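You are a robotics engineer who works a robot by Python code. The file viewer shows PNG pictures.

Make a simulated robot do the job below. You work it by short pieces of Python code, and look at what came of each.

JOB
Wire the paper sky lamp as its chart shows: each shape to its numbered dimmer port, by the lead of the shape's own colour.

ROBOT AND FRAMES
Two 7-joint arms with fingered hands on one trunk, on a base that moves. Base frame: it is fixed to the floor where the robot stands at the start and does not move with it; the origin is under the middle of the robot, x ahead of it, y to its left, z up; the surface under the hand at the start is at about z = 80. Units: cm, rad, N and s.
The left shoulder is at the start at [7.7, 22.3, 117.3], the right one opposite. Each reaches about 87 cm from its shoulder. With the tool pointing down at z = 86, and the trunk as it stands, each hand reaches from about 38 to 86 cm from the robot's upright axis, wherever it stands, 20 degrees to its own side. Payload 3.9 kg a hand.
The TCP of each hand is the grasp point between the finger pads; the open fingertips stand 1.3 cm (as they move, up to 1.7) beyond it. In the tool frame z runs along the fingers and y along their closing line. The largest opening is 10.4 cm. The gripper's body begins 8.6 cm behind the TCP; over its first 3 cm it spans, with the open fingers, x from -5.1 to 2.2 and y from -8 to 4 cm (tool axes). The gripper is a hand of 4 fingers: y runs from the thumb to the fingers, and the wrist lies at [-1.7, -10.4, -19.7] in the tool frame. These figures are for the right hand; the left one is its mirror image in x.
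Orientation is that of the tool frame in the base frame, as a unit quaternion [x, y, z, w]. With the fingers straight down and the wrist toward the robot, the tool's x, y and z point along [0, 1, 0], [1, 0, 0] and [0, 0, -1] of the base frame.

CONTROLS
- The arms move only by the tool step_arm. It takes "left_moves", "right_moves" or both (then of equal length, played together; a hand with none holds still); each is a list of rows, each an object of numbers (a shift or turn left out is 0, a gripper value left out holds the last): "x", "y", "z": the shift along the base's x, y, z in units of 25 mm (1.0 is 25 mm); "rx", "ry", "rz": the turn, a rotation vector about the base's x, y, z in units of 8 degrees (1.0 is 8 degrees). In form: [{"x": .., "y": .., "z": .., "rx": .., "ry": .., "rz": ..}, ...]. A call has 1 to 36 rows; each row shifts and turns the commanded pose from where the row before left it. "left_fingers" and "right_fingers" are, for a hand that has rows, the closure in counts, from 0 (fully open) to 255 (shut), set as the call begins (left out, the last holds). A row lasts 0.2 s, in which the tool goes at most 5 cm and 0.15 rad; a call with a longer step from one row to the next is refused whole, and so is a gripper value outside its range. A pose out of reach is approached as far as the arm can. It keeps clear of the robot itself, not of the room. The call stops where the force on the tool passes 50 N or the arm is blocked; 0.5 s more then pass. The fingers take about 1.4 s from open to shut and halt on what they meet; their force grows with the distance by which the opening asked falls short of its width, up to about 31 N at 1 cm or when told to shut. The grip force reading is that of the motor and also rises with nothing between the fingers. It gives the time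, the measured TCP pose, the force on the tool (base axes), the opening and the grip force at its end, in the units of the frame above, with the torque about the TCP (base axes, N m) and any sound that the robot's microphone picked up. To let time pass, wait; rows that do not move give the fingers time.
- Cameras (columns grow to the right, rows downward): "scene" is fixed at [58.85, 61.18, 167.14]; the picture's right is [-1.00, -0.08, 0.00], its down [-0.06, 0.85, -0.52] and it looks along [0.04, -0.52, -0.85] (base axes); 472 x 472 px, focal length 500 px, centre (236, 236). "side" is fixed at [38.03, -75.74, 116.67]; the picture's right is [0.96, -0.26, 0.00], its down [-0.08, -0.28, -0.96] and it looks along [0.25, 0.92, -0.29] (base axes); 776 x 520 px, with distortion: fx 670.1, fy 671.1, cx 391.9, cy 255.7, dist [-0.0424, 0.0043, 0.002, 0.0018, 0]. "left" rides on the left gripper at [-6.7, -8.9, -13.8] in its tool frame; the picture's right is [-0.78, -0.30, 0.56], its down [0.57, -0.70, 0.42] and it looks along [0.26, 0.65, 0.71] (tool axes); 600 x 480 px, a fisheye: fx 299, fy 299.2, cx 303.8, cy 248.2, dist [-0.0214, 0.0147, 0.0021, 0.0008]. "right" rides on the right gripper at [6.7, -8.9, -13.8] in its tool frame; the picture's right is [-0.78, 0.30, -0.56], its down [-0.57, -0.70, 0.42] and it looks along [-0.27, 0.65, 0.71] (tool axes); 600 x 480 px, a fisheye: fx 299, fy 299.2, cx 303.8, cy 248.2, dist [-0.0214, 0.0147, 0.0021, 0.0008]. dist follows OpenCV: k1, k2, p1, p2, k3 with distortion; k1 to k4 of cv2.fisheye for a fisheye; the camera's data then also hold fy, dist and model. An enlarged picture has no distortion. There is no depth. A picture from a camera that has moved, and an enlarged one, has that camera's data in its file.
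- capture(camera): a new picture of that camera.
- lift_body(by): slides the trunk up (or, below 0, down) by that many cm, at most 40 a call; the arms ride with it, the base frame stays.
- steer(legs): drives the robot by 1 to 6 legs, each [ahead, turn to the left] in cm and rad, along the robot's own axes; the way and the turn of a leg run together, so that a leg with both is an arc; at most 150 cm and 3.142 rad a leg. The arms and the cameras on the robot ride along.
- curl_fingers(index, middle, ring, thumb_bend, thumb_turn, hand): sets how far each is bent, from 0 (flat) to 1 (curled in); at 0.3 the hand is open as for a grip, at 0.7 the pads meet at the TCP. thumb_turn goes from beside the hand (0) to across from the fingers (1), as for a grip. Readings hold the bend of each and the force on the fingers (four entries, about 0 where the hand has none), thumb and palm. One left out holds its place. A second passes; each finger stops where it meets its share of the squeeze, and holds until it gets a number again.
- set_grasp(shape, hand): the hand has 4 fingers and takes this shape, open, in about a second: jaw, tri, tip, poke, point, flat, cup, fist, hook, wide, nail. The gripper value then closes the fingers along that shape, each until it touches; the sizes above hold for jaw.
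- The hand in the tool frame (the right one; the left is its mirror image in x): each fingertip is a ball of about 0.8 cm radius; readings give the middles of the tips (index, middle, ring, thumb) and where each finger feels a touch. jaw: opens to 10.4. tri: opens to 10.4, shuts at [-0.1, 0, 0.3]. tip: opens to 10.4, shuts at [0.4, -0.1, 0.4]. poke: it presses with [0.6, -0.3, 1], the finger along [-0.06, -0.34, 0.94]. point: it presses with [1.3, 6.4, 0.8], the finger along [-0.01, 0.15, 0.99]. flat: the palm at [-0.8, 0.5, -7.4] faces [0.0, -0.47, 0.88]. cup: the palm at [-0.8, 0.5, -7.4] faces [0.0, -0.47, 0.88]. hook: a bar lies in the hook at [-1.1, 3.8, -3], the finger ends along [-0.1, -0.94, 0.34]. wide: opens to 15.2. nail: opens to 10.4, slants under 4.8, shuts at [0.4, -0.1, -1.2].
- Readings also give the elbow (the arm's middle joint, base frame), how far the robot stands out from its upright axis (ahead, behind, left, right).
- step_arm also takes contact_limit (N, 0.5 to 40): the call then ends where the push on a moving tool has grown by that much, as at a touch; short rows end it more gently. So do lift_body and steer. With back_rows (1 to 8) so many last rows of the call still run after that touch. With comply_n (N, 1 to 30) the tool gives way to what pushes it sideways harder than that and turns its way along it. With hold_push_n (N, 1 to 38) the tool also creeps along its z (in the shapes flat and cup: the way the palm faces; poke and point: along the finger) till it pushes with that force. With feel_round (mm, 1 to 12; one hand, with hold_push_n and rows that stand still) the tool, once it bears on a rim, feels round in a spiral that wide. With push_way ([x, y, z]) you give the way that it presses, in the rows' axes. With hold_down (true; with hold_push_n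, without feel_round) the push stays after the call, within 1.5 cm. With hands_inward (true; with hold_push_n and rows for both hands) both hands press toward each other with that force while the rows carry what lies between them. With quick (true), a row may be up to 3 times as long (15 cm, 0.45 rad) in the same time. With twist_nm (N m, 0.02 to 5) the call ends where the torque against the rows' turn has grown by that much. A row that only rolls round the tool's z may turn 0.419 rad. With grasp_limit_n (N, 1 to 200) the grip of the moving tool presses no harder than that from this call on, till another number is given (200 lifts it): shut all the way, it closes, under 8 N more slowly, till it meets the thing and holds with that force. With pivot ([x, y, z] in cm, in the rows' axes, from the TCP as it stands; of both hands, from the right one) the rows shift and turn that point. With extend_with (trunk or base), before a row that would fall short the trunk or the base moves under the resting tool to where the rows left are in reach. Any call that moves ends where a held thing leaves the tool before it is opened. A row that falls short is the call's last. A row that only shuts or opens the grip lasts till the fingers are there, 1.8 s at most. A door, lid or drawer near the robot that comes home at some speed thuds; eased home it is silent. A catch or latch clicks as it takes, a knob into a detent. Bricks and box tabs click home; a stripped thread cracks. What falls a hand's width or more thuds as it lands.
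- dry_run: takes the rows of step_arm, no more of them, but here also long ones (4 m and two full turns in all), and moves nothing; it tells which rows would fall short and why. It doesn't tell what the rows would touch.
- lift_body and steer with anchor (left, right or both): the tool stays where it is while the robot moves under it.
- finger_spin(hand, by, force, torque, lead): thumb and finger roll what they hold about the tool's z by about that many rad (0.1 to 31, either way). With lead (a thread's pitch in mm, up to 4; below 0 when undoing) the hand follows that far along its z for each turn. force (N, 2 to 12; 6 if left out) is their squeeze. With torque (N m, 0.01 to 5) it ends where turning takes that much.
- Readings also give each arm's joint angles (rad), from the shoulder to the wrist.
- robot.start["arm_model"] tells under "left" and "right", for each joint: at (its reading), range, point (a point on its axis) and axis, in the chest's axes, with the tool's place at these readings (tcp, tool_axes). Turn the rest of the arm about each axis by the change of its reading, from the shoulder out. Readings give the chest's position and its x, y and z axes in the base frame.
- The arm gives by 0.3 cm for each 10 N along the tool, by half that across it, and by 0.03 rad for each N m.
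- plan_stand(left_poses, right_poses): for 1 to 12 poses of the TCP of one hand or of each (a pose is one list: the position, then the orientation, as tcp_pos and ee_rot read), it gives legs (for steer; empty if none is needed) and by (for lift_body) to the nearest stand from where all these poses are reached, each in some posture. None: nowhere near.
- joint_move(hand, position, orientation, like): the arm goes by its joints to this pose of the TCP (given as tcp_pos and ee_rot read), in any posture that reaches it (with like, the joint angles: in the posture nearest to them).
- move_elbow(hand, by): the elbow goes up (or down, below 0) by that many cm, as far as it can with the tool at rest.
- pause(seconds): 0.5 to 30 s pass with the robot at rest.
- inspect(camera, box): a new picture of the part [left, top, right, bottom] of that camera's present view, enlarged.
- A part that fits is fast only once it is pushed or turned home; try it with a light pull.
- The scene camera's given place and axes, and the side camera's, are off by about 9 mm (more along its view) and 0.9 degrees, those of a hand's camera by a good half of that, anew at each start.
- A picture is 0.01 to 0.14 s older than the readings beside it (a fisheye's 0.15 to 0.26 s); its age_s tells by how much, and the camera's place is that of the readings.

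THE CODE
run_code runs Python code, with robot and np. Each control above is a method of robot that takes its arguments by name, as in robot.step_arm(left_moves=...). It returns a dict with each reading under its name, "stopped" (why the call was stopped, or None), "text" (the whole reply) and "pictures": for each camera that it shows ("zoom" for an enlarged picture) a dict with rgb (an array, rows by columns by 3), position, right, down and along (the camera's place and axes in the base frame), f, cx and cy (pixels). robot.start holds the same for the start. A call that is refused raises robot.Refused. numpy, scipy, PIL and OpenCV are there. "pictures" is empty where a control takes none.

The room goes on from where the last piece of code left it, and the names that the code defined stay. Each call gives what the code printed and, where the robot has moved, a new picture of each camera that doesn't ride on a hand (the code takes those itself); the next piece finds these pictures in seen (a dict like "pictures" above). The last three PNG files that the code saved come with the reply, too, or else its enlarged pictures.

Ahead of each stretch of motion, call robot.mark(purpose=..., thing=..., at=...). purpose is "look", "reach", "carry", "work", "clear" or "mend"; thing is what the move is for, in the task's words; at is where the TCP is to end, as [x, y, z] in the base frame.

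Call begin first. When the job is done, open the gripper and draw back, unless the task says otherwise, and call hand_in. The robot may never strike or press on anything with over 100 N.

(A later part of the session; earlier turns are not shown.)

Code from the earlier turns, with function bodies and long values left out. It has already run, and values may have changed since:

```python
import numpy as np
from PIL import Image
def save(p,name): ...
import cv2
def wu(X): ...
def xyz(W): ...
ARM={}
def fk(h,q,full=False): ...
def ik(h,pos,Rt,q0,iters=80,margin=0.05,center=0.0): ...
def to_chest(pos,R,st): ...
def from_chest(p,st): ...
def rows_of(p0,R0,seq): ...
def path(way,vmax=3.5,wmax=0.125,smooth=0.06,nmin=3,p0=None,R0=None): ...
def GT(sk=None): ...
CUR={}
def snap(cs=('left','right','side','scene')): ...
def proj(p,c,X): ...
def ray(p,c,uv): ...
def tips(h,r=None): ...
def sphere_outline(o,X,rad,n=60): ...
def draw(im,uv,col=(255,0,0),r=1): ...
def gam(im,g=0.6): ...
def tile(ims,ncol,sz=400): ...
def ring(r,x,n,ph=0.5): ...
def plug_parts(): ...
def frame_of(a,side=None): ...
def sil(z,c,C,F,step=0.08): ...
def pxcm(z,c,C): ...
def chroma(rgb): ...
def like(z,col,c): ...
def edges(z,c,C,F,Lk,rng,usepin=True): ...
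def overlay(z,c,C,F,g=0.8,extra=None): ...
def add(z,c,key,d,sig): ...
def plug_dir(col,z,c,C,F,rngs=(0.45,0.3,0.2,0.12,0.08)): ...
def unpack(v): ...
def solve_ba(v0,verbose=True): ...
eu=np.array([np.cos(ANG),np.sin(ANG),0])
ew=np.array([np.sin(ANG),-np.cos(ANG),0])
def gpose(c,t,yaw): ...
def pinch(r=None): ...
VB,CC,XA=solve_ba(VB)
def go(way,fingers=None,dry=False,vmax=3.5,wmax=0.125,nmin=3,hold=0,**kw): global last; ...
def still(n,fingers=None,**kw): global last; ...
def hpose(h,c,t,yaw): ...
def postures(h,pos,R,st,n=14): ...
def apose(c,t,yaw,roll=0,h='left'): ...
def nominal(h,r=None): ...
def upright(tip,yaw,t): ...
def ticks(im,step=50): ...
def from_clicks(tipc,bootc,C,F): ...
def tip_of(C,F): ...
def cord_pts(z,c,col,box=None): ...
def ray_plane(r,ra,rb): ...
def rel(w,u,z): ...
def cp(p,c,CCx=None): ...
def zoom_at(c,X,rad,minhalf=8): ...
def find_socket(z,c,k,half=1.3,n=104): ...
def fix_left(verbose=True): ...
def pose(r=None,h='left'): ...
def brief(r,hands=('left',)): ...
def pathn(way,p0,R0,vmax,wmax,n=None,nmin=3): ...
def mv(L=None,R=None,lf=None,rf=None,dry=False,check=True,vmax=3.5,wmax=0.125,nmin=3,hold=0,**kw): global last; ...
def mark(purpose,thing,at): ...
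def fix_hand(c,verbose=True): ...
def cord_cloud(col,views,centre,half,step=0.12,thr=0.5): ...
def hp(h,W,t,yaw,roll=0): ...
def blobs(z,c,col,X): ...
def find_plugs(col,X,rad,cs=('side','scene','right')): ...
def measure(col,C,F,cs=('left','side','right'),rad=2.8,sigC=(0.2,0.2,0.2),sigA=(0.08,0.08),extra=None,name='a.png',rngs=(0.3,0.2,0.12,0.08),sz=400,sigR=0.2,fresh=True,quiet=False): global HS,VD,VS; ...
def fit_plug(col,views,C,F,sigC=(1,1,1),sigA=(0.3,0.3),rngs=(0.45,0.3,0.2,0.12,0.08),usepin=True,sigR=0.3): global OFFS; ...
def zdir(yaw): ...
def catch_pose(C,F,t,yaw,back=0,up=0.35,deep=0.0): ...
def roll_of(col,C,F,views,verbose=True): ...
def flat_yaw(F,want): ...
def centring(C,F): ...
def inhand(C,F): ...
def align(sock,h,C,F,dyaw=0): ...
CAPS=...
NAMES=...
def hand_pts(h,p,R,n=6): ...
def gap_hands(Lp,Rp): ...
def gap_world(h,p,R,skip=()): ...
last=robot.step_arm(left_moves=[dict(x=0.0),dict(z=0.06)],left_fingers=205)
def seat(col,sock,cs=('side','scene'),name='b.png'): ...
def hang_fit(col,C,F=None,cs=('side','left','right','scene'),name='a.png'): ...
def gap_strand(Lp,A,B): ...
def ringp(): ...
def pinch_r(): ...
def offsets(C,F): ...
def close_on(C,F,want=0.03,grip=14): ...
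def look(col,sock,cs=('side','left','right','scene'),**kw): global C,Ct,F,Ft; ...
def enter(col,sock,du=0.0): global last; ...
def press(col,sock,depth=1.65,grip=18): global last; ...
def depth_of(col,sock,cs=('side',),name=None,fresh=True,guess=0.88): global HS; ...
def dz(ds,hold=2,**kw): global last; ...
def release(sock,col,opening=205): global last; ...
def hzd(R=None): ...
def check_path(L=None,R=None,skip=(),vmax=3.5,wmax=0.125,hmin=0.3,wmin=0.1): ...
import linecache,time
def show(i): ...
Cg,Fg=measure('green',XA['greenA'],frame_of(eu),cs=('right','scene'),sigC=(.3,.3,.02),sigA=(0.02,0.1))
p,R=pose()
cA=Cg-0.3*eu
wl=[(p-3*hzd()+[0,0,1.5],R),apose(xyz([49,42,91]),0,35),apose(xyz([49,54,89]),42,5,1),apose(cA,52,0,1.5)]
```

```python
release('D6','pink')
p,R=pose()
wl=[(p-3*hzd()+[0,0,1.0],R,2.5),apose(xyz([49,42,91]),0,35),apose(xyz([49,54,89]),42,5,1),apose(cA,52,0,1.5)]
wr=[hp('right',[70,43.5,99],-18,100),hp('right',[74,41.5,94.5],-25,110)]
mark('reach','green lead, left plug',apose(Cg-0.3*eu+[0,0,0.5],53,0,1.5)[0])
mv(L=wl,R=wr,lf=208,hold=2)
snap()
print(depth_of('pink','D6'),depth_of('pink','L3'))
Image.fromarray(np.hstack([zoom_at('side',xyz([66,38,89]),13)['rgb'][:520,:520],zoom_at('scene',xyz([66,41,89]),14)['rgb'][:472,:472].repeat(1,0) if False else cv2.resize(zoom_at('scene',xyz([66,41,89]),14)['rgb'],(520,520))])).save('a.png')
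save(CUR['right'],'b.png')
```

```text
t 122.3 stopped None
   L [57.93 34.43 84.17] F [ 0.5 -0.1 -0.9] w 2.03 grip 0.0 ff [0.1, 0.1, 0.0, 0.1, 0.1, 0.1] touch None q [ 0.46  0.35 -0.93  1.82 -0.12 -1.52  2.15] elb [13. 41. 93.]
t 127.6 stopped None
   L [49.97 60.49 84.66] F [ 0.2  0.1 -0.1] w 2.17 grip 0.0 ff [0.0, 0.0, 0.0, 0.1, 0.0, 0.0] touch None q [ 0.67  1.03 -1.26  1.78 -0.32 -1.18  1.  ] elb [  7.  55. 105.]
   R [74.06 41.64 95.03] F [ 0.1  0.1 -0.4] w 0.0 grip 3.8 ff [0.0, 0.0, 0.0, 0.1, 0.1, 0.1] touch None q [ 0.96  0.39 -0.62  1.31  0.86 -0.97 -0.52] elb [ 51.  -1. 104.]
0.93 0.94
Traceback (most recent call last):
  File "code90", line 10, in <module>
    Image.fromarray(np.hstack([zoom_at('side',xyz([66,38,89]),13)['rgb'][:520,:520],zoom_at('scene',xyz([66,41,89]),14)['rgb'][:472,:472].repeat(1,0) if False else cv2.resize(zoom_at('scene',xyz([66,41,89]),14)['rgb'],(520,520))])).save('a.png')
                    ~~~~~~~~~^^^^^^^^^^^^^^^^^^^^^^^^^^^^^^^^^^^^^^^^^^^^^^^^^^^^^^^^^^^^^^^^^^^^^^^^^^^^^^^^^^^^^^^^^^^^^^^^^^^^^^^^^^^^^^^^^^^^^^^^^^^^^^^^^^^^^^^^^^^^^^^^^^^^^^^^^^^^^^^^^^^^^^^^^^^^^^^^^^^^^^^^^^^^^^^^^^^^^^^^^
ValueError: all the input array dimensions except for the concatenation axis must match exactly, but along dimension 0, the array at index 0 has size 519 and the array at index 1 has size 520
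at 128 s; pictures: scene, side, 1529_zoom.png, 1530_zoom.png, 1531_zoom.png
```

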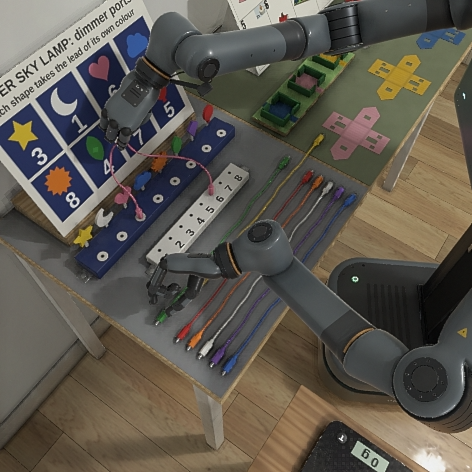

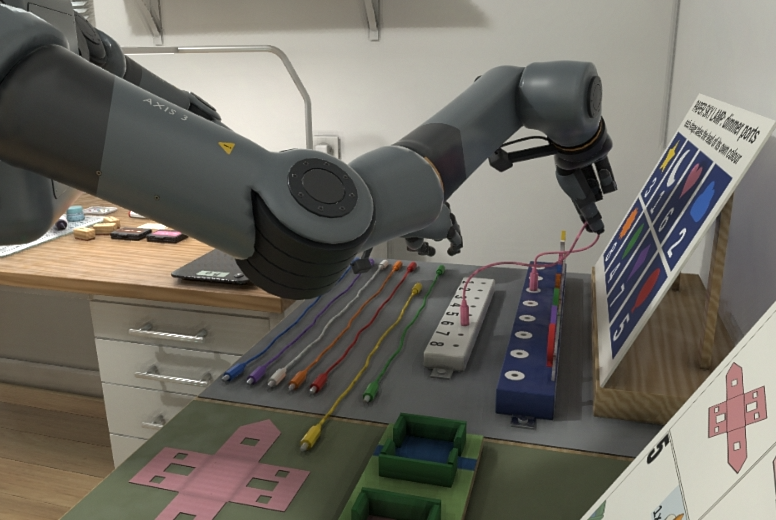

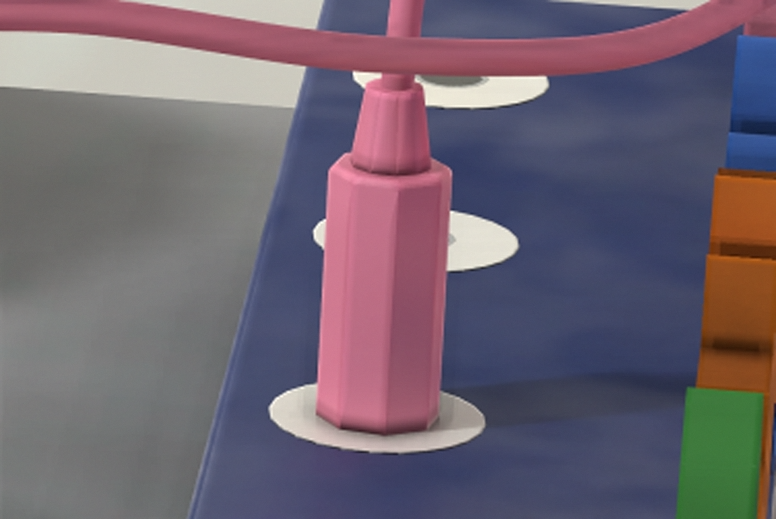

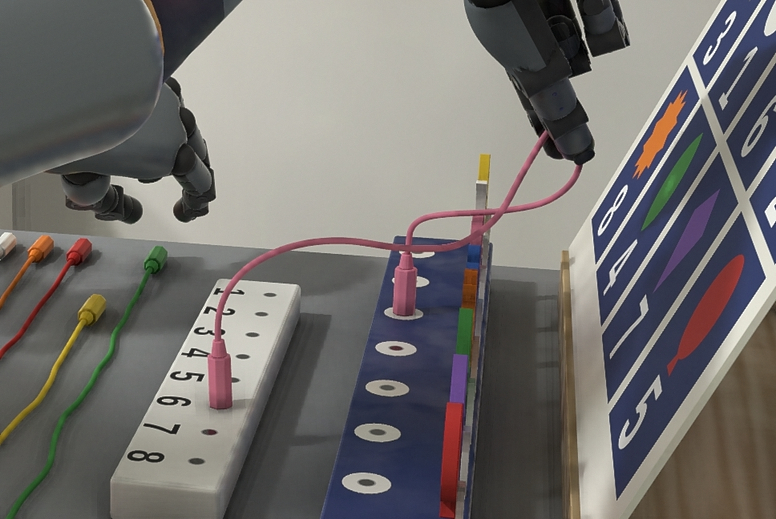

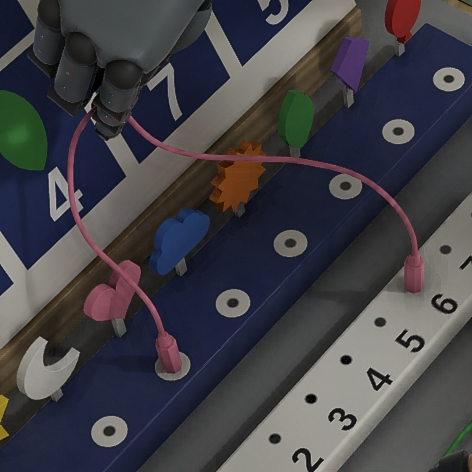

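```python
pr,Rr=pose(None,'right')
up=hp('right',[72.5,41,99.5],-18,100)
mark('clear','pink lead, slack',up[0])
mv(R=[(pr-[0,0,0.3],Rr,3),up+(3,)],rf=180,hold=1)
C,F=measure('green',Cg,Fg,cs=('left','side','scene'),sigC=(.2,.2,.02),sigA=(0.02,0.1),name='c.png')
def pic(*items,name='a.png',sz=520,g=0.85):
    ims=[]
    for c,X,rad in items:
        z=zoom_at(c,X,rad)
        if z is not None: ims.append(gam(z['rgb'],g))
    Image.fromarray(tile(ims,len(ims),sz)).save(name)
pic(('side',xyz([68,38,90]),12),('scene',xyz([68,41,89]),14))
```

```text
t 130.6 stopped None
   R [ 72.86  41.07 100.14] F [ 0.5 -1.   0.3] w 2.83 grip 0.1 ff [0.1, 0.0, 0.1, 0.1, 0.0, 0.1] touch None q [ 1.02  0.38 -0.59  1.36  0.79 -1.16 -0.25] elb [ 52.  -0. 106.]
plug [49.978 60.993 80.493] axis [-0.017  1.     0.   ] [('left', 71, 0.014, 0.08), ('side', 64, 0.009, 0.02), ('scene', 91, 0.002, 0.03)]
at 131 s; pictures: scene, side, c.png, a.png
```

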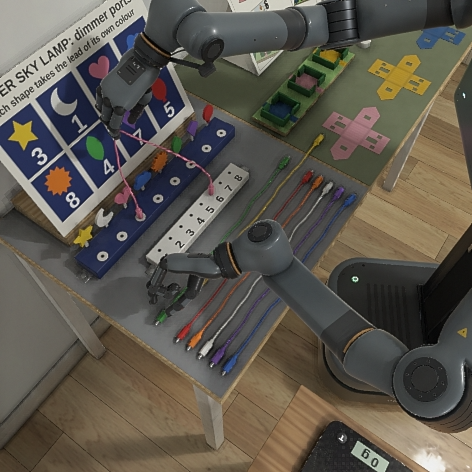

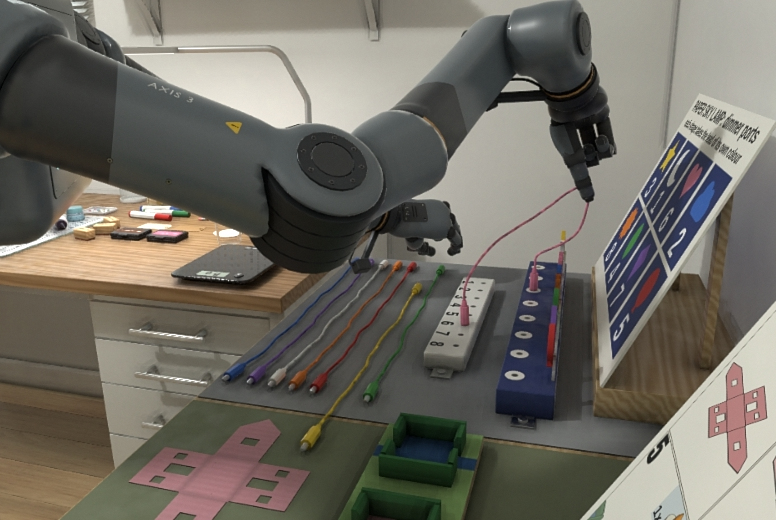

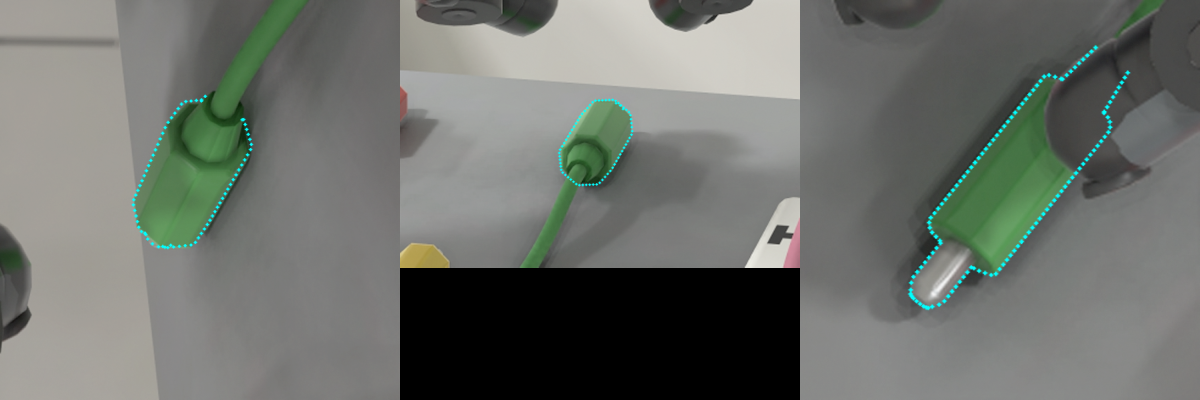

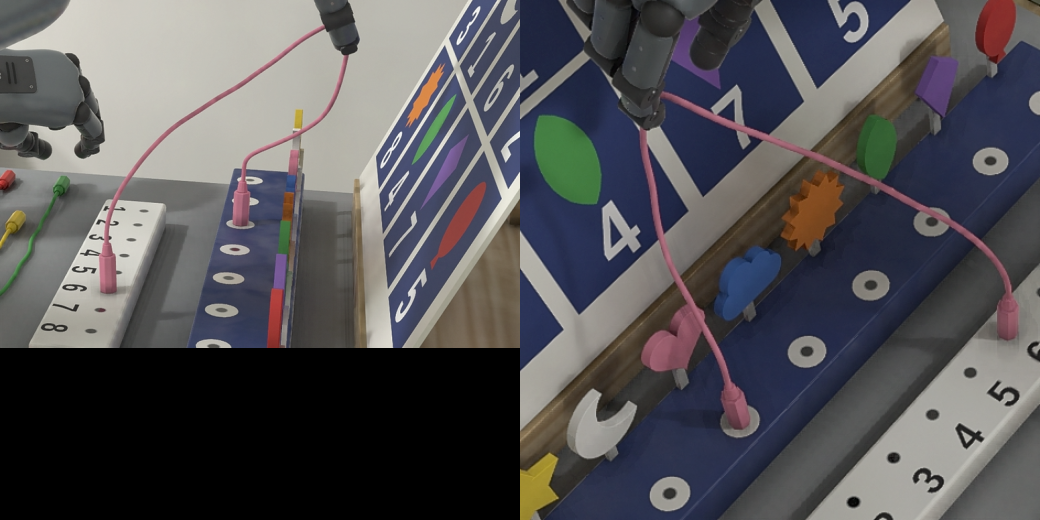

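```python
snap(); X=pinch_r()
pic(('side',X+[0,0,1],4),('right',X+eu*1.5,4.5),('scene',X+eu,4.5),sz=500,g=0.6)
print(wu(tips('right')),last['right_touch'] if 'right_touch' in last else None)
```

```text
[[ 72.339  43.469  99.731]
 [ 72.543  40.334 104.814]
 [ 73.978  39.546 106.066]
 [ 72.758  38.744  99.566]] None
at 131 s; pictures: a.png
```

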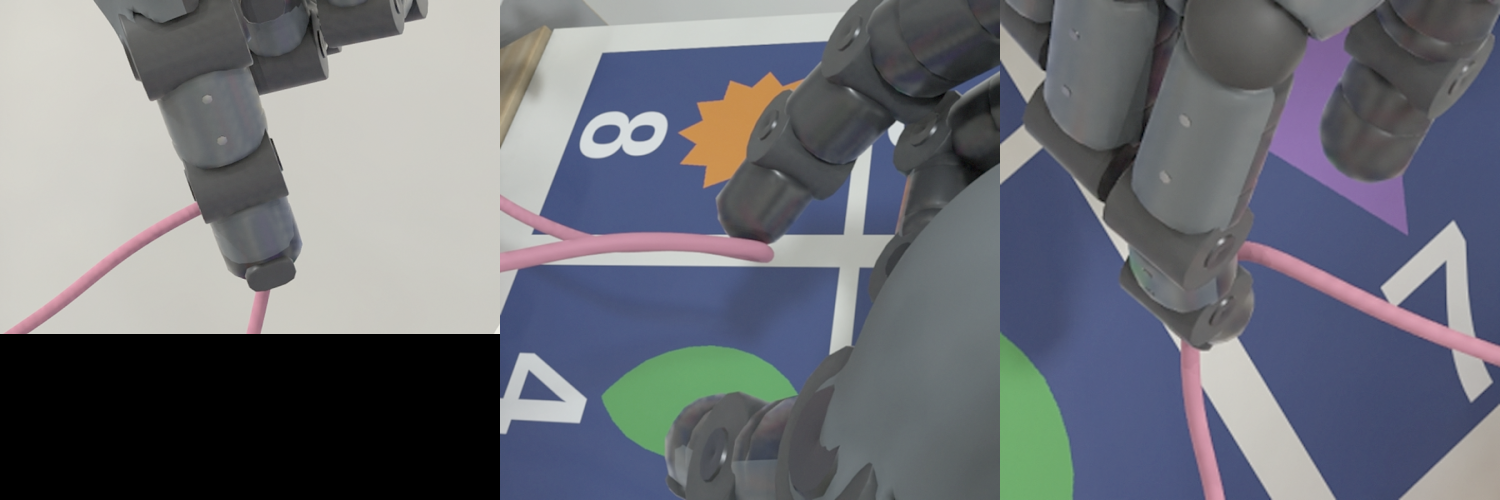

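```python
tg=hp('right',[74,42.5,97.5],-20,100)
mark('mend','pink lead, slack',tg[0])
print(gap_world('right',*tg))
mv(R=[tg],rf=80,nmin=4,hold=3)
snap()
pic(('side',xyz([68,38,90]),12),('scene',xyz([68,41,89]),14))
```

```text
[(5.5, 'chart', 'thumb3'), (7.9, 'shapes', 'index3'), (12.81, 'L3', 'index3')]
t 132.0 stopped None
   R [74.04 42.7  98.07] F [-0.   0.   0.2] w 7.42 grip 0.1 ff [0.0, 0.0, 0.0, 0.1, 0.0, 0.0] touch None q [ 1.04  0.34 -0.62  1.25  0.76 -1.07 -0.28] elb [ 52.   1. 106.]
at 133 s; pictures: scene, side, a.png
```

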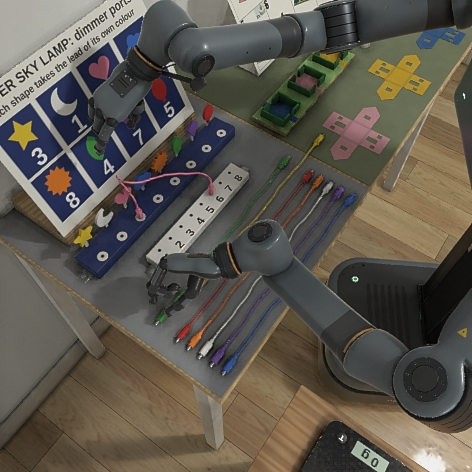

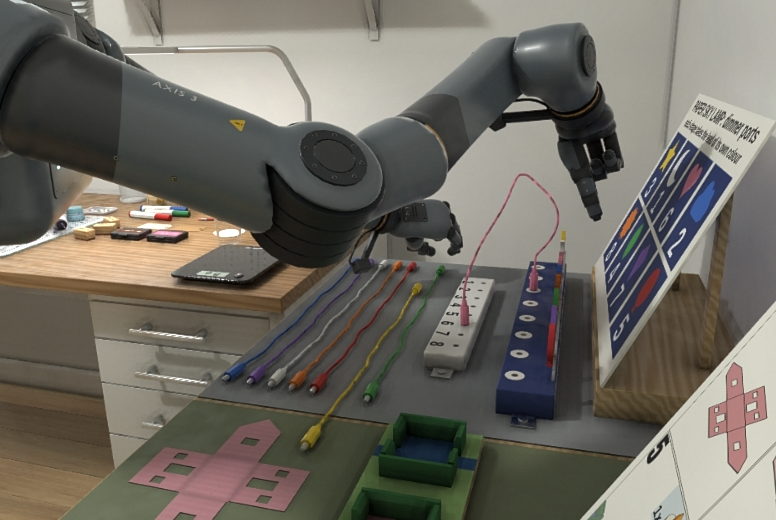

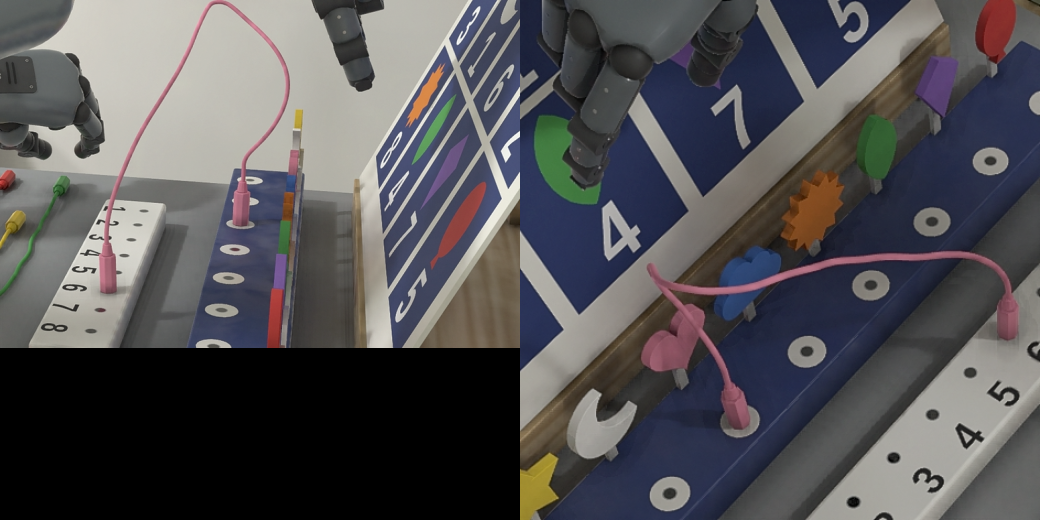

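```python
ims=[]
for i in range(3):
    time.sleep(1.0); snap(('side','scene'))
    ims.append(zoom_at('side',xyz([64,38,92]),13)['rgb']); ims.append(zoom_at('scene',xyz([64,41,92]),14)['rgb'])
Image.fromarray(tile([ims[0],ims[2],ims[4],ims[1],ims[3],ims[5]],3,420)).save('a.png')
```

```text
at 133 s; pictures: a.png
```

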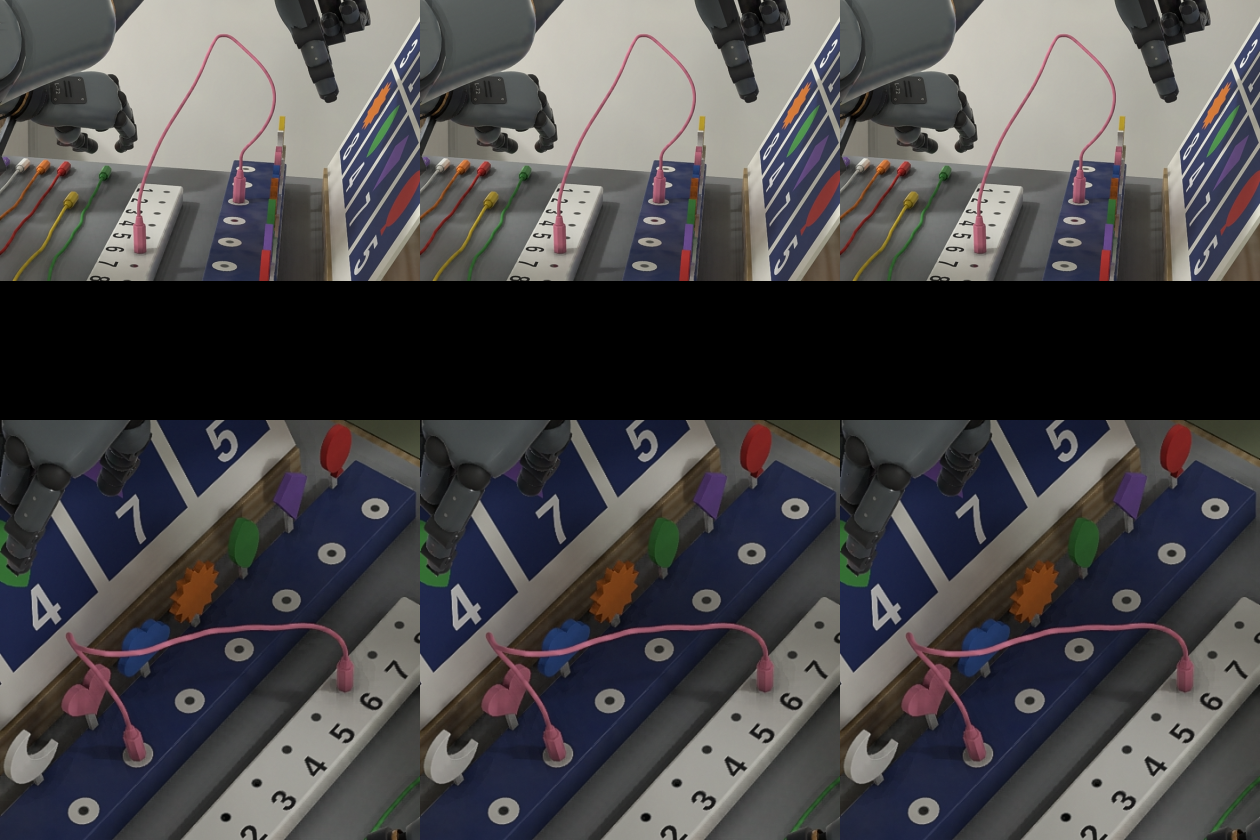

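```python
snap(); fix_hand('left')
Cr,Fr=measure('red',XA['redA'],frame_of(eu),cs=('left','side','scene'),sigC=(.3,.3,.02),sigA=(0.02,0.1),name='a.png')
Co,Fo=measure('orange',XA['orangeA'],frame_of(eu),cs=('left','side','scene'),sigC=(.3,.3,.02),sigA=(0.02,0.1),name='b.png')
print(last['left_fingertips'],wu(tips('left'))[[0,3]]); b=centring(Cr,Fr)
print(depth_of('pink','D6'),depth_of('pink','L3'))
cA=Cr-0.3*eu; 
def Z(c,z): return np.array([c[0],c[1],z])
wl=[apose(Z(cA+1.0*ew,83.6),53,0,1.5),apose(Z(cA+0.27*ew,82.2),53,0,1.5)]
wr=[hp('right',[66,37,108],-5,75),hp('right',[52,33,106],20,25),hp('right',[45,35,94],30,0)]
print(check_path(L=wl,R=wr),mv(L=wl,R=wr,dry=True))
```

```text
left fix 4 [-0.011  0.029 -0.055] [-0.06 -0.01 -0.18] cost 0.6
plug [44.757 61.475 80.497] axis [ 0.007  1.    -0.007] [('left', 58, 0.006, 0.09), ('side', 64, 0.008, 0.03), ('scene', 124, 0.002, 0.03)]
plug [42.15  61.477 80.501] axis [ 0.004  1.    -0.006] [('left', 58, 0.003, 0.1), ('side', 69, 0.008, 0.03), ('scene', 125, 0.009, 0.02)]
[[-0.78, 1.71, 0.39], [1.06, -0.29, -4.52], [2.96, -0.71, -5.43], [-0.01, -1.71, 0.3]] [[51.854 60.551 84.298]
 [48.358 60.475 84.03 ]]
   plug from pinch: outward 3.35, toward index -5.33, down 0.87; skew 0.4 tilt 52.2 | bias [-0.02  0.05 -0.15]
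0.93 0.94
   gaps: hands (8.8, 'wrist', 'thumb3', 35) {'left': (1.28, 'table', 'thumb3', 35), 'right': (6.04, 'chart', 'thumb3', 0)} of 36
18 rows; every row is in reach

True True
at 133 s; pictures: scene, side, a.png, b.png
```

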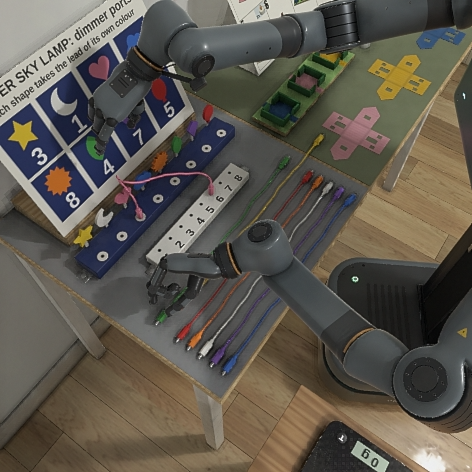

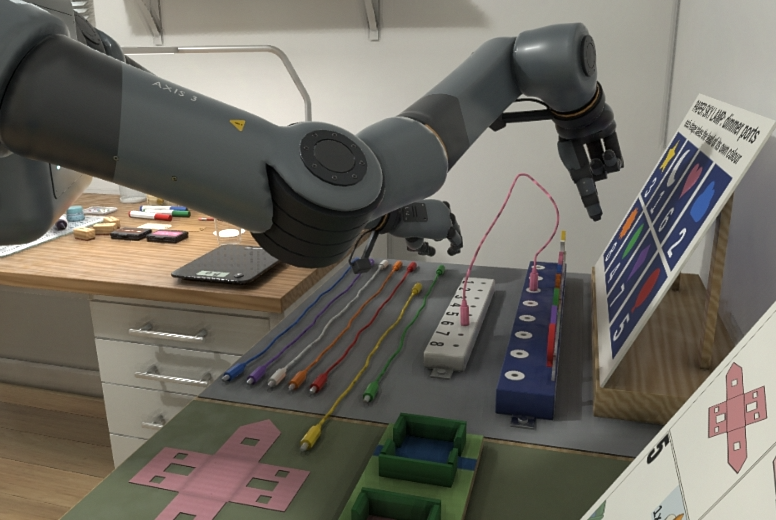

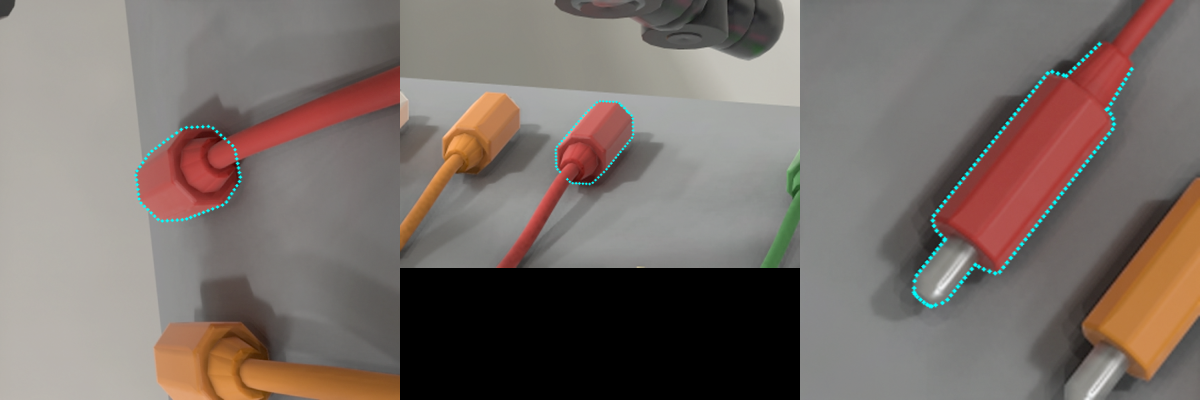

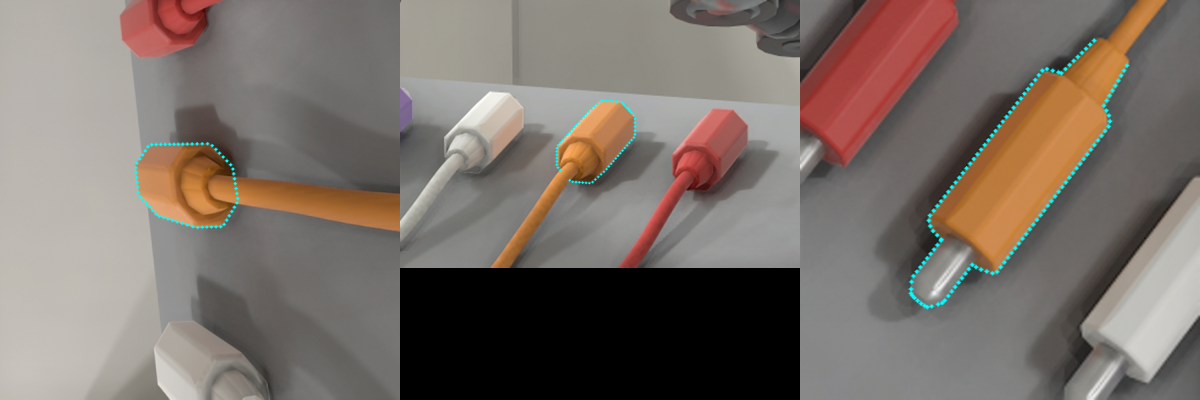

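```python
mark('reach','red lead, left plug',apose(Z(cA+0.25*ew,81.0),53,0,1.5)[0])
wl=[apose(Z(cA+1.0*ew,83.6),53,0,1.5),apose(Z(cA+0.25*ew,82.0),53,0,1.5)]
mv(L=wl,R=wr,lf=216,rf=180,hold=2)
C,F=measure('red',Cr,Fr,cs=('left','side','scene'),sigC=(.1,.1,.02),sigA=(0.02,0.05),rad=3.2)
b=centring(C,F); T=wu(tips('left'))[[0,3]]; print(T, T+wu(b)-wu(C))
```

```text
t 136.6 stopped None
   L [44.87 61.07 82.46] F [-0.   0.  -0.1] w 1.43 grip 0.0 ff [0.0, 0.0, 0.0, 0.0, 0.0, 0.1] touch None q [ 0.58  1.13 -1.3   1.84 -0.44 -1.17  1.11] elb [  3.  55. 106.]
   R [45.01 34.5  93.93] F [ 0.6  0.2 -0.2] w 2.96 grip 0.1 ff [0.0, 0.1, 0.1, 0.0, 0.0, 0.1] touch None q [ 0.6   0.22 -1.1   2.1  -0.09 -1.99  2.19] elb [43. -3. 94.]
   off right [ 0.097 -0.034 -0.309]
plug [44.78  61.457 80.492] axis [ 0.003  1.    -0.001] [('left', 58, 0.008, 0.35), ('side', 60, 0.01, 0.02), ('scene', 100, 0.005, 0.01)]
   plug from pinch: outward 1.58, toward index -0.33, down 0.20; skew 0.2 tilt 53.3 | bias [0.14 0.11 0.14]
[[46.533 61.251 82.014]
 [43.296 61.059 81.803]] [[ 1.896 -0.094  1.667]
 [-1.341 -0.287  1.456]]
at 137 s; pictures: scene, side, a.png
```

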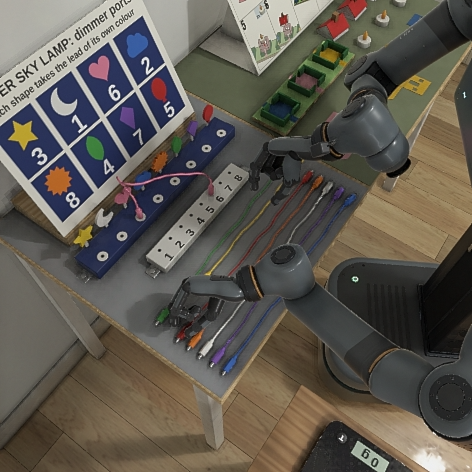

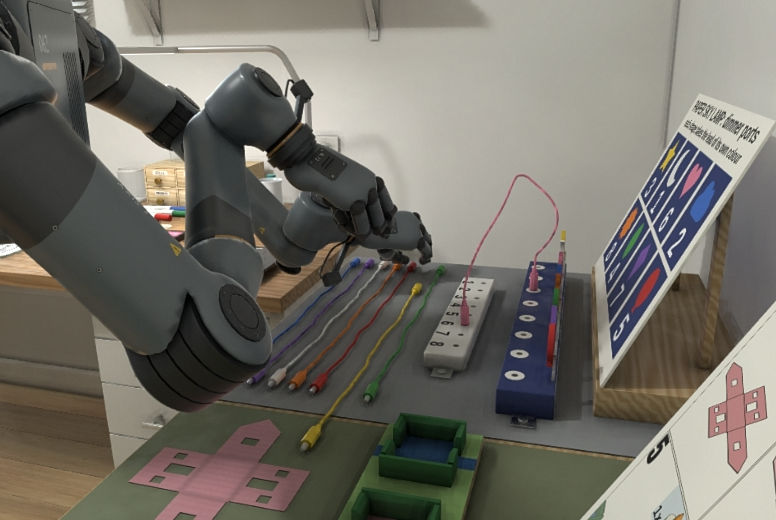

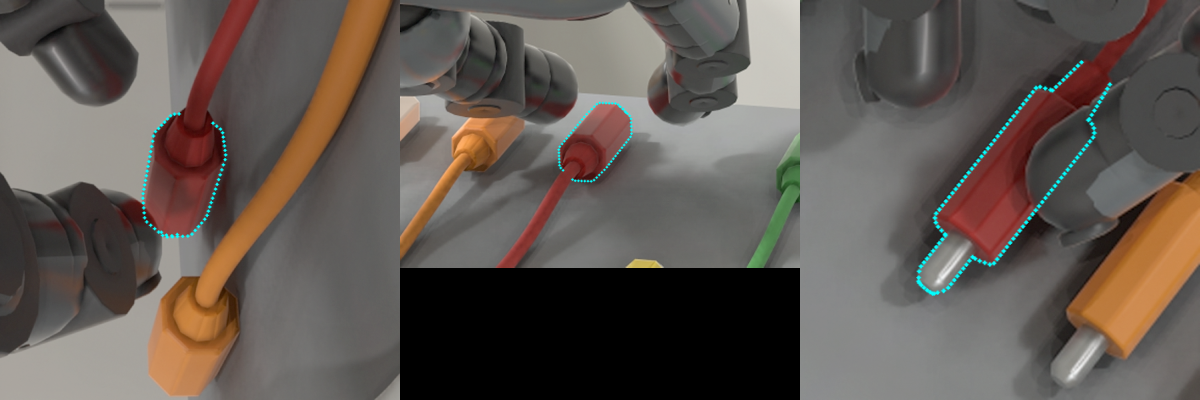

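```python
def arm_at(h,pos,R,zc=117.1,q0=None):
    st=(9.94,0,0,zc); p1,Rb=to_chest(pos,R,st); m=ARM[h]['rng']
    q0=np.array(last[h+'_joint angles']) if q0 is None else q0
    q,e1,e2=ik(h,p1,Rb,np.clip(q0,m[:,0]+.1,m[:,1]-.1),iters=50,center=0.15)
    P=from_chest(fk(h,q,True)[2],st); mg=np.minimum(q-m[:,0],m[:,1]-q)
    return (mg.min() if e1<0.1 and e2<0.01 else -1),int(mg.argmin())+1,q,wu(P[3]),wu(P[5])
qR=np.array([1.0,0.4,-0.7,1.5,0.3,-1.3,1.0])
for zc in (117.1,128):
  print('chest',zc)
  for W in ([45,37,87],[35,37,87],[50,45,119],[66,23,111],[66,62,111],[55,35,104],[55,54,104]):
    print(' ',W)
    for t in (0,25,50):
        print('     t',t,' '.join('%d:%.2f/%d(e%d)'%((yaw,)+(lambda r:(r[0],r[1],r[3][2]))(arm_at('right',*hp('right',W,t,yaw),zc,qR))) for yaw in (-40,-20,0,20,45,70)))
```

```text
chest 117.1
  [45, 37, 87]
     t 0 -40:-1.00/2(e96) -20:-1.00/2(e94) 0:-1.00/2(e93) 20:-1.00/6(e93) 45:0.27/6(e95) 70:0.50/4(e97)
     t 25 -40:-1.00/2(e92) -20:0.10/6(e91) 0:0.22/6(e90) 20:0.37/6(e90) 45:0.46/4(e92) 70:0.50/4(e95)
     t 50 -40:0.08/2(e90) -20:0.27/2(e88) 0:0.45/2(e88) 20:0.45/4(e88) 45:0.44/4(e90) 70:0.60/4(e93)
  [35, 37, 87]
     t 0 -40:-1.00/2(e93) -20:-1.00/2(e91) 0:-1.00/2(e91) 20:0.05/6(e91) 45:0.11/6(e93) 70:0.40/6(e95)
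     t 25 -40:-1.00/2(e91) -20:-1.00/2(e91) 0:0.17/2(e89) 20:0.28/6(e89) 45:0.40/4(e90) 70:0.37/4(e93)
     t 50 -40:-1.00/2(e90) -20:0.20/2(e89) 0:0.39/2(e88) 20:0.41/4(e88) 45:0.33/4(e89) 70:0.41/4(e91)
  [50, 45, 119]
     t 0 -40:-1.00/6(e129) -20:-1.00/6(e124) 0:0.05/6(e133) 20:0.15/6(e131) 45:0.25/6(e126) 70:0.43/6(e123)
     t 25 -40:-1.00/2(e117) -20:-1.00/6(e113) 0:0.05/6(e124) 20:0.16/6(e120) 45:0.38/6(e118) 70:0.52/6(e117)
     t 50 -40:-1.00/2(e107) -20:-1.00/2(e104) 0:-1.00/6(e105) 20:0.29/6(e107) 45:0.55/6(e108) 70:0.60/6(e111)
  [66, 23, 111]
     t 0 -40:-1.00/2(e108) -20:-1.00/6(e129) 0:0.09/6(e125) 20:0.21/6(e120) 45:0.37/6(e115) 70:0.46/4(e113)
     t 25 -40:-1.00/2(e101) -20:-1.00/6(e99) 0:0.13/6(e111) 20:0.33/6(e110) 45:0.46/4(e110) 70:0.55/6(e111)
     t 50 -40:0.09/6(e94) -20:0.09/6(e94) 0:0.23/4(e97) 20:0.29/4(e100) 45:0.53/4(e103) 70:0.50/6(e108)
  [66, 62, 111]
     t 0 -40:-1.00/6(e125) -20:-1.00/2(e124) 0:-1.00/2(e124) 20:-1.00/2(e123) 45:-1.00/2(e124) 70:-1.00/4(e122)
     t 25 -40:-1.00/2(e124) -20:-1.00/2(e124) 0:-1.00/2(e123) 20:-1.00/2(e123) 45:-1.00/4(e122) 70:-1.00/4(e122)
     t 50 -40:-1.00/2(e119) -20:-1.00/2(e118) 0:0.27/2(e116) 20:0.36/2(e116) 45:-1.00/4(e121) 70:-1.00/4(e119)
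  [55, 35, 104]
     t 0 -40:-1.00/2(e106) -20:-1.00/2(e102) 0:-1.00/6(e123) 20:0.08/6(e117) 45:0.24/6(e111) 70:0.45/4(e109)
     t 25 -40:-1.00/2(e98) -20:-1.00/2(e96) 0:-1.00/6(e96) 20:0.15/6(e101) 45:0.41/4(e104) 70:0.54/4(e105)
     t 50 -40:0.07/2(e94) -20:0.19/6(e92) 0:0.31/6(e92) 20:0.30/4(e93) 45:0.40/4(e97) 70:0.67/6(e101)
  [55, 54, 104]
     t 0 -40:-1.00/2(e121) -20:-1.00/2(e121) 0:-1.00/2(e123) 20:0.25/2(e117) 45:0.45/2(e115) 70:0.56/2(e114)
     t 25 -40:-1.00/2(e121) -20:0.15/2(e114) 0:0.27/6(e111) 20:0.44/6(e110) 45:0.56/2(e110) 70:0.58/2(e112)
     t 50 -40:-1.00/2(e109) -20:0.18/2(e103) 0:0.34/2(e101) 20:0.49/2(e101) 45:0.58/2(e104) 70:0.55/2(e109)
chest 128
  [45, 37, 87]
     t 0 -40:-1.00/2(e108) -20:-1.00/2(e105) 0:0.12/6(e103) 20:0.27/6(e102) 45:0.53/6(e103) 70:0.72/4(e104)
     t 25 -40:0.05/2(e103) -20:0.20/2(e100) 0:0.39/2(e99) 20:0.56/2(e100) 45:0.69/4(e101) 70:0.71/4(e103)
     t 50 -40:0.12/7(e100) -20:0.31/2(e99) 0:0.45/2(e98) 20:0.60/2(e99) 45:0.69/4(e100) 70:0.80/2(e103)
  [35, 37, 87]
     t 0 -40:-1.00/2(e106) -20:-1.00/2(e103) 0:0.05/6(e102) 20:0.18/6(e101) 45:0.39/6(e101) 70:0.65/2(e102)
     t 25 -40:-1.00/2(e102) -20:0.09/2(e101) 0:0.28/2(e99) 20:0.47/2(e99) 45:0.63/4(e100) 70:0.60/4(e101)
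     t 50 -40:-1.00/7(e101) -20:0.26/2(e100) 0:0.43/2(e99) 20:0.56/2(e99) 45:0.60/4(e99) 70:0.66/4(e101)
  [50, 45, 119]
     t 0 -40:-1.00/6(e134) -20:-1.00/6(e138) 0:0.05/6(e136) 20:0.08/6(e131) 45:0.24/6(e127) 70:0.47/6(e125)
     t 25 -40:-1.00/2(e119) -20:-1.00/2(e115) 0:-1.00/6(e121) 20:0.14/6(e118) 45:0.43/6(e119) 70:0.60/6(e120)
     t 50 -40:-1.00/2(e111) -20:0.07/6(e109) 0:0.22/6(e108) 20:0.43/6(e109) 45:0.59/4(e111) 70:0.70/6(e115)
  [66, 23, 111]
     t 0 -40:-1.00/2(e111) -20:-1.00/2(e109) 0:-1.00/6(e124) 20:0.13/6(e116) 45:0.39/4(e117) 70:0.42/4(e117)
     t 25 -40:0.05/6(e106) -20:-1.00/6(e104) 0:0.14/6(e107) 20:0.35/4(e111) 45:0.43/4(e113) 70:0.62/4(e116)
     t 50 -40:0.28/6(e101) -20:0.35/4(e100) 0:0.27/4(e102) 20:0.32/4(e105) 45:0.53/4(e109) 70:0.59/6(e114)
  [66, 62, 111]
     t 0 -40:-1.00/2(e132) -20:-1.00/2(e131) 0:-1.00/2(e131) 20:-1.00/2(e130) 45:-1.00/2(e130) 70:-1.00/4(e128)
     t 25 -40:-1.00/2(e128) -20:-1.00/2(e130) 0:-1.00/2(e129) 20:-1.00/2(e129) 45:-1.00/2(e129) 70:-1.00/4(e128)
     t 50 -40:-1.00/7(e128) -20:-1.00/2(e125) 0:0.22/2(e123) 20:0.32/2(e122) 45:-1.00/4(e127) 70:-1.00/4(e126)
  [55, 35, 104]
     t 0 -40:-1.00/2(e111) -20:-1.00/2(e108) 0:-1.00/6(e106) 20:-1.00/6(e109) 45:0.32/6(e111) 70:0.51/4(e112)
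     t 25 -40:-1.00/2(e105) -20:0.06/6(e103) 0:0.16/6(e103) 20:0.35/6(e105) 45:0.48/4(e107) 70:0.58/4(e110)
     t 50 -40:0.16/2(e101) -20:0.34/2(e100) 0:0.47/4(e100) 20:0.41/4(e101) 45:0.49/4(e104) 70:0.75/4(e108)
  [55, 54, 104]
     t 0 -40:-1.00/2(e127) -20:-1.00/2(e126) 0:-1.00/2(e129) 20:0.19/2(e123) 45:0.39/2(e120) 70:0.51/2(e119)
     t 25 -40:-1.00/2(e126) -20:0.10/2(e120) 0:0.27/2(e116) 20:0.41/2(e115) 45:0.52/2(e115) 70:0.54/2(e118)
     t 50 -40:-1.00/7(e116) -20:0.16/2(e110) 0:0.31/2(e108) 20:0.45/2(e108) 45:0.55/2(e111) 70:0.49/2(e117)
at 137 s; pictures: none, as the robot has not moved
```

```python
mark('reach','red lead, left plug',apose(Z(cA+0.25*ew,81.0),53,0,1.5)[0])
last=robot.lift_body(by=9,anchor='both'); brief(last,('left','right')); print(last['chest position'])
C,F=measure('red',C,F,cs=('left','side','scene'),sigC=(.1,.1,.02),sigA=(0.02,0.05),rad=3.2)
b=centring(C,F); T=wu(tips('left'))[[0,3]]; print(T, T+wu(b)-wu(C))
wl=[apose(Z(cA,85),50,0,1.5),hp('left',[45,59,94],10,15),hp('left',[45,55,100],-35,40)]
wr=[hp('right',[45,35,94],32,22)]
print(check_path(L=wl,R=wr),mv(L=wl,R=wr,dry=True))
```

```text
t 138.7 stopped None
   L [44.9  61.09 82.41] F [ 0.6  0.1 -0.4] w 1.43 grip 0.1 ff [0.0, 0.0, 0.0, 0.0, 0.0, 0.1] touch None q [ 0.54  0.96 -1.38  1.54 -0.59 -1.1   1.28] elb [  5.  53. 111.]
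   R [44.93 34.4  93.85] F [-0.6 -0.2 -0.1] w 2.96 grip 0.1 ff [0.0, 0.0, 0.1, 0.1, 0.0, 0.0] touch None q [ 0.5   0.29 -1.21  1.97 -0.17 -1.77  2.29] elb [ 42.  -7. 102.]
[9.92, 0.05, 126.06]
plug [44.782 61.45  80.488] axis [ 0.003  1.    -0.002] [('left', 60, 0.008, 0.35), ('side', 62, 0.011, 0.01), ('scene', 101, 0.006, 0.01)]
   plug from pinch: outward 1.53, toward index -0.35, down 0.19; skew 0.2 tilt 53.3 | bias [0.14 0.1  0.15]
[[46.559 61.266 81.964]
 [43.322 61.074 81.753]] [[ 1.915 -0.079  1.623]
 [-1.322 -0.272  1.412]]
   gaps: hands (7.7, 'cam', 'thumb3', 6) {'left': (1.4, 'table', 'thumb3', 0), 'right': (12.83, 'table', 'thumb3', 0)} of 32
16 rows; every row is in reach

True True
at 139 s; pictures: scene, side, a.png
```

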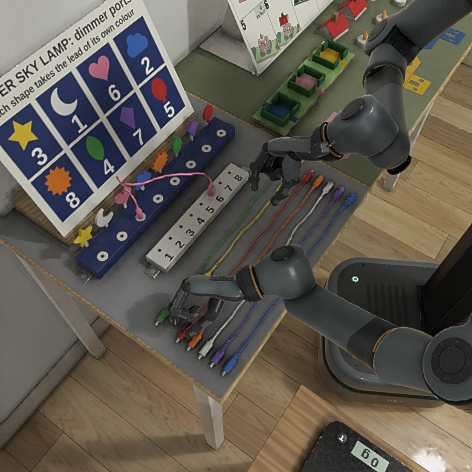

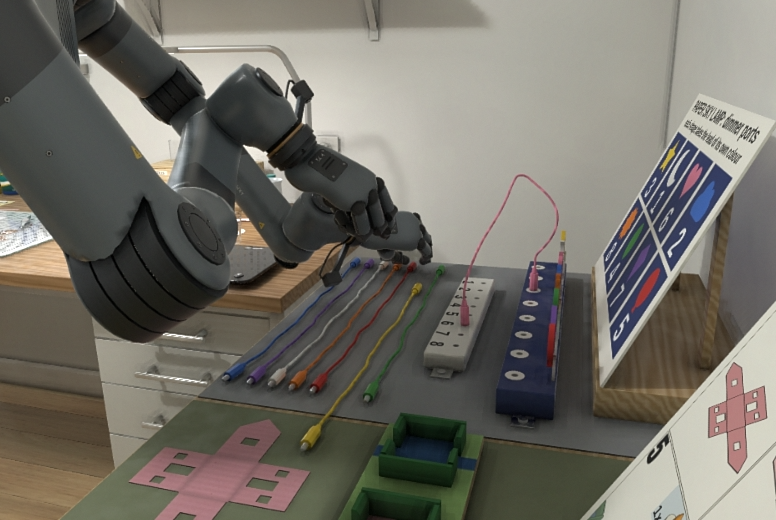

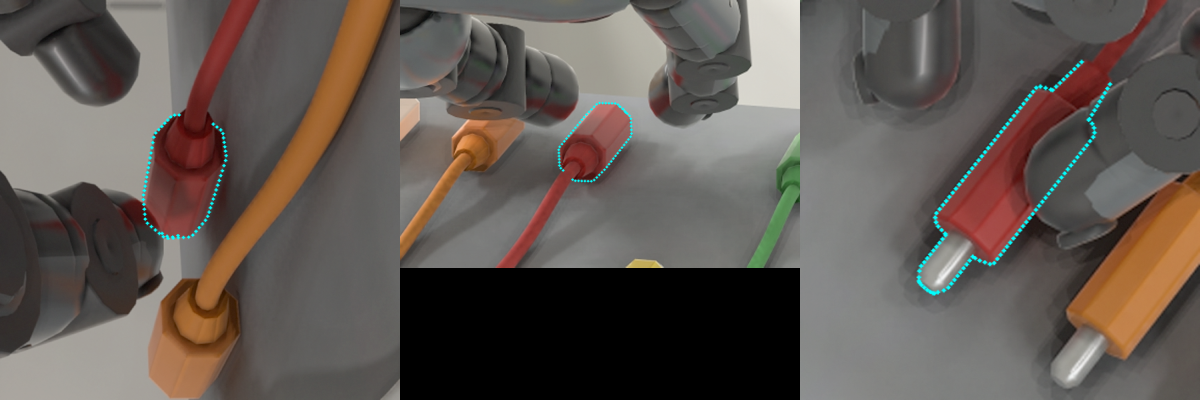

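```python
print([wu(o) for o in OFFS]); print(T+wu(b)-wu(C+OFFS[0]))
ims=[]
for c in ('side','scene','left'):
    z=zoom_at(c,C+[0,0,0.8],3.0); im=gam(z['rgb'],0.6)
    for Tt,rr in zip(tips('left')[[0,3]],(0.7,0.8)): draw(im,proj(z,c,sphere_outline(cp(z,c)[0],Tt+(b if c=='left' else 0),rr)),r=2)
    ims.append(im)
Image.fromarray(tile(ims,3,520)).save('b.png')
```

```text
[array([0.037, 0.277, 0.214]), array([-0.001,  0.   , -0.014]), array([ 0.001, -0.007,  0.   ])]
[[ 1.878 -0.356  1.409]
 [-1.359 -0.549  1.198]]
at 139 s; pictures: b.png
```

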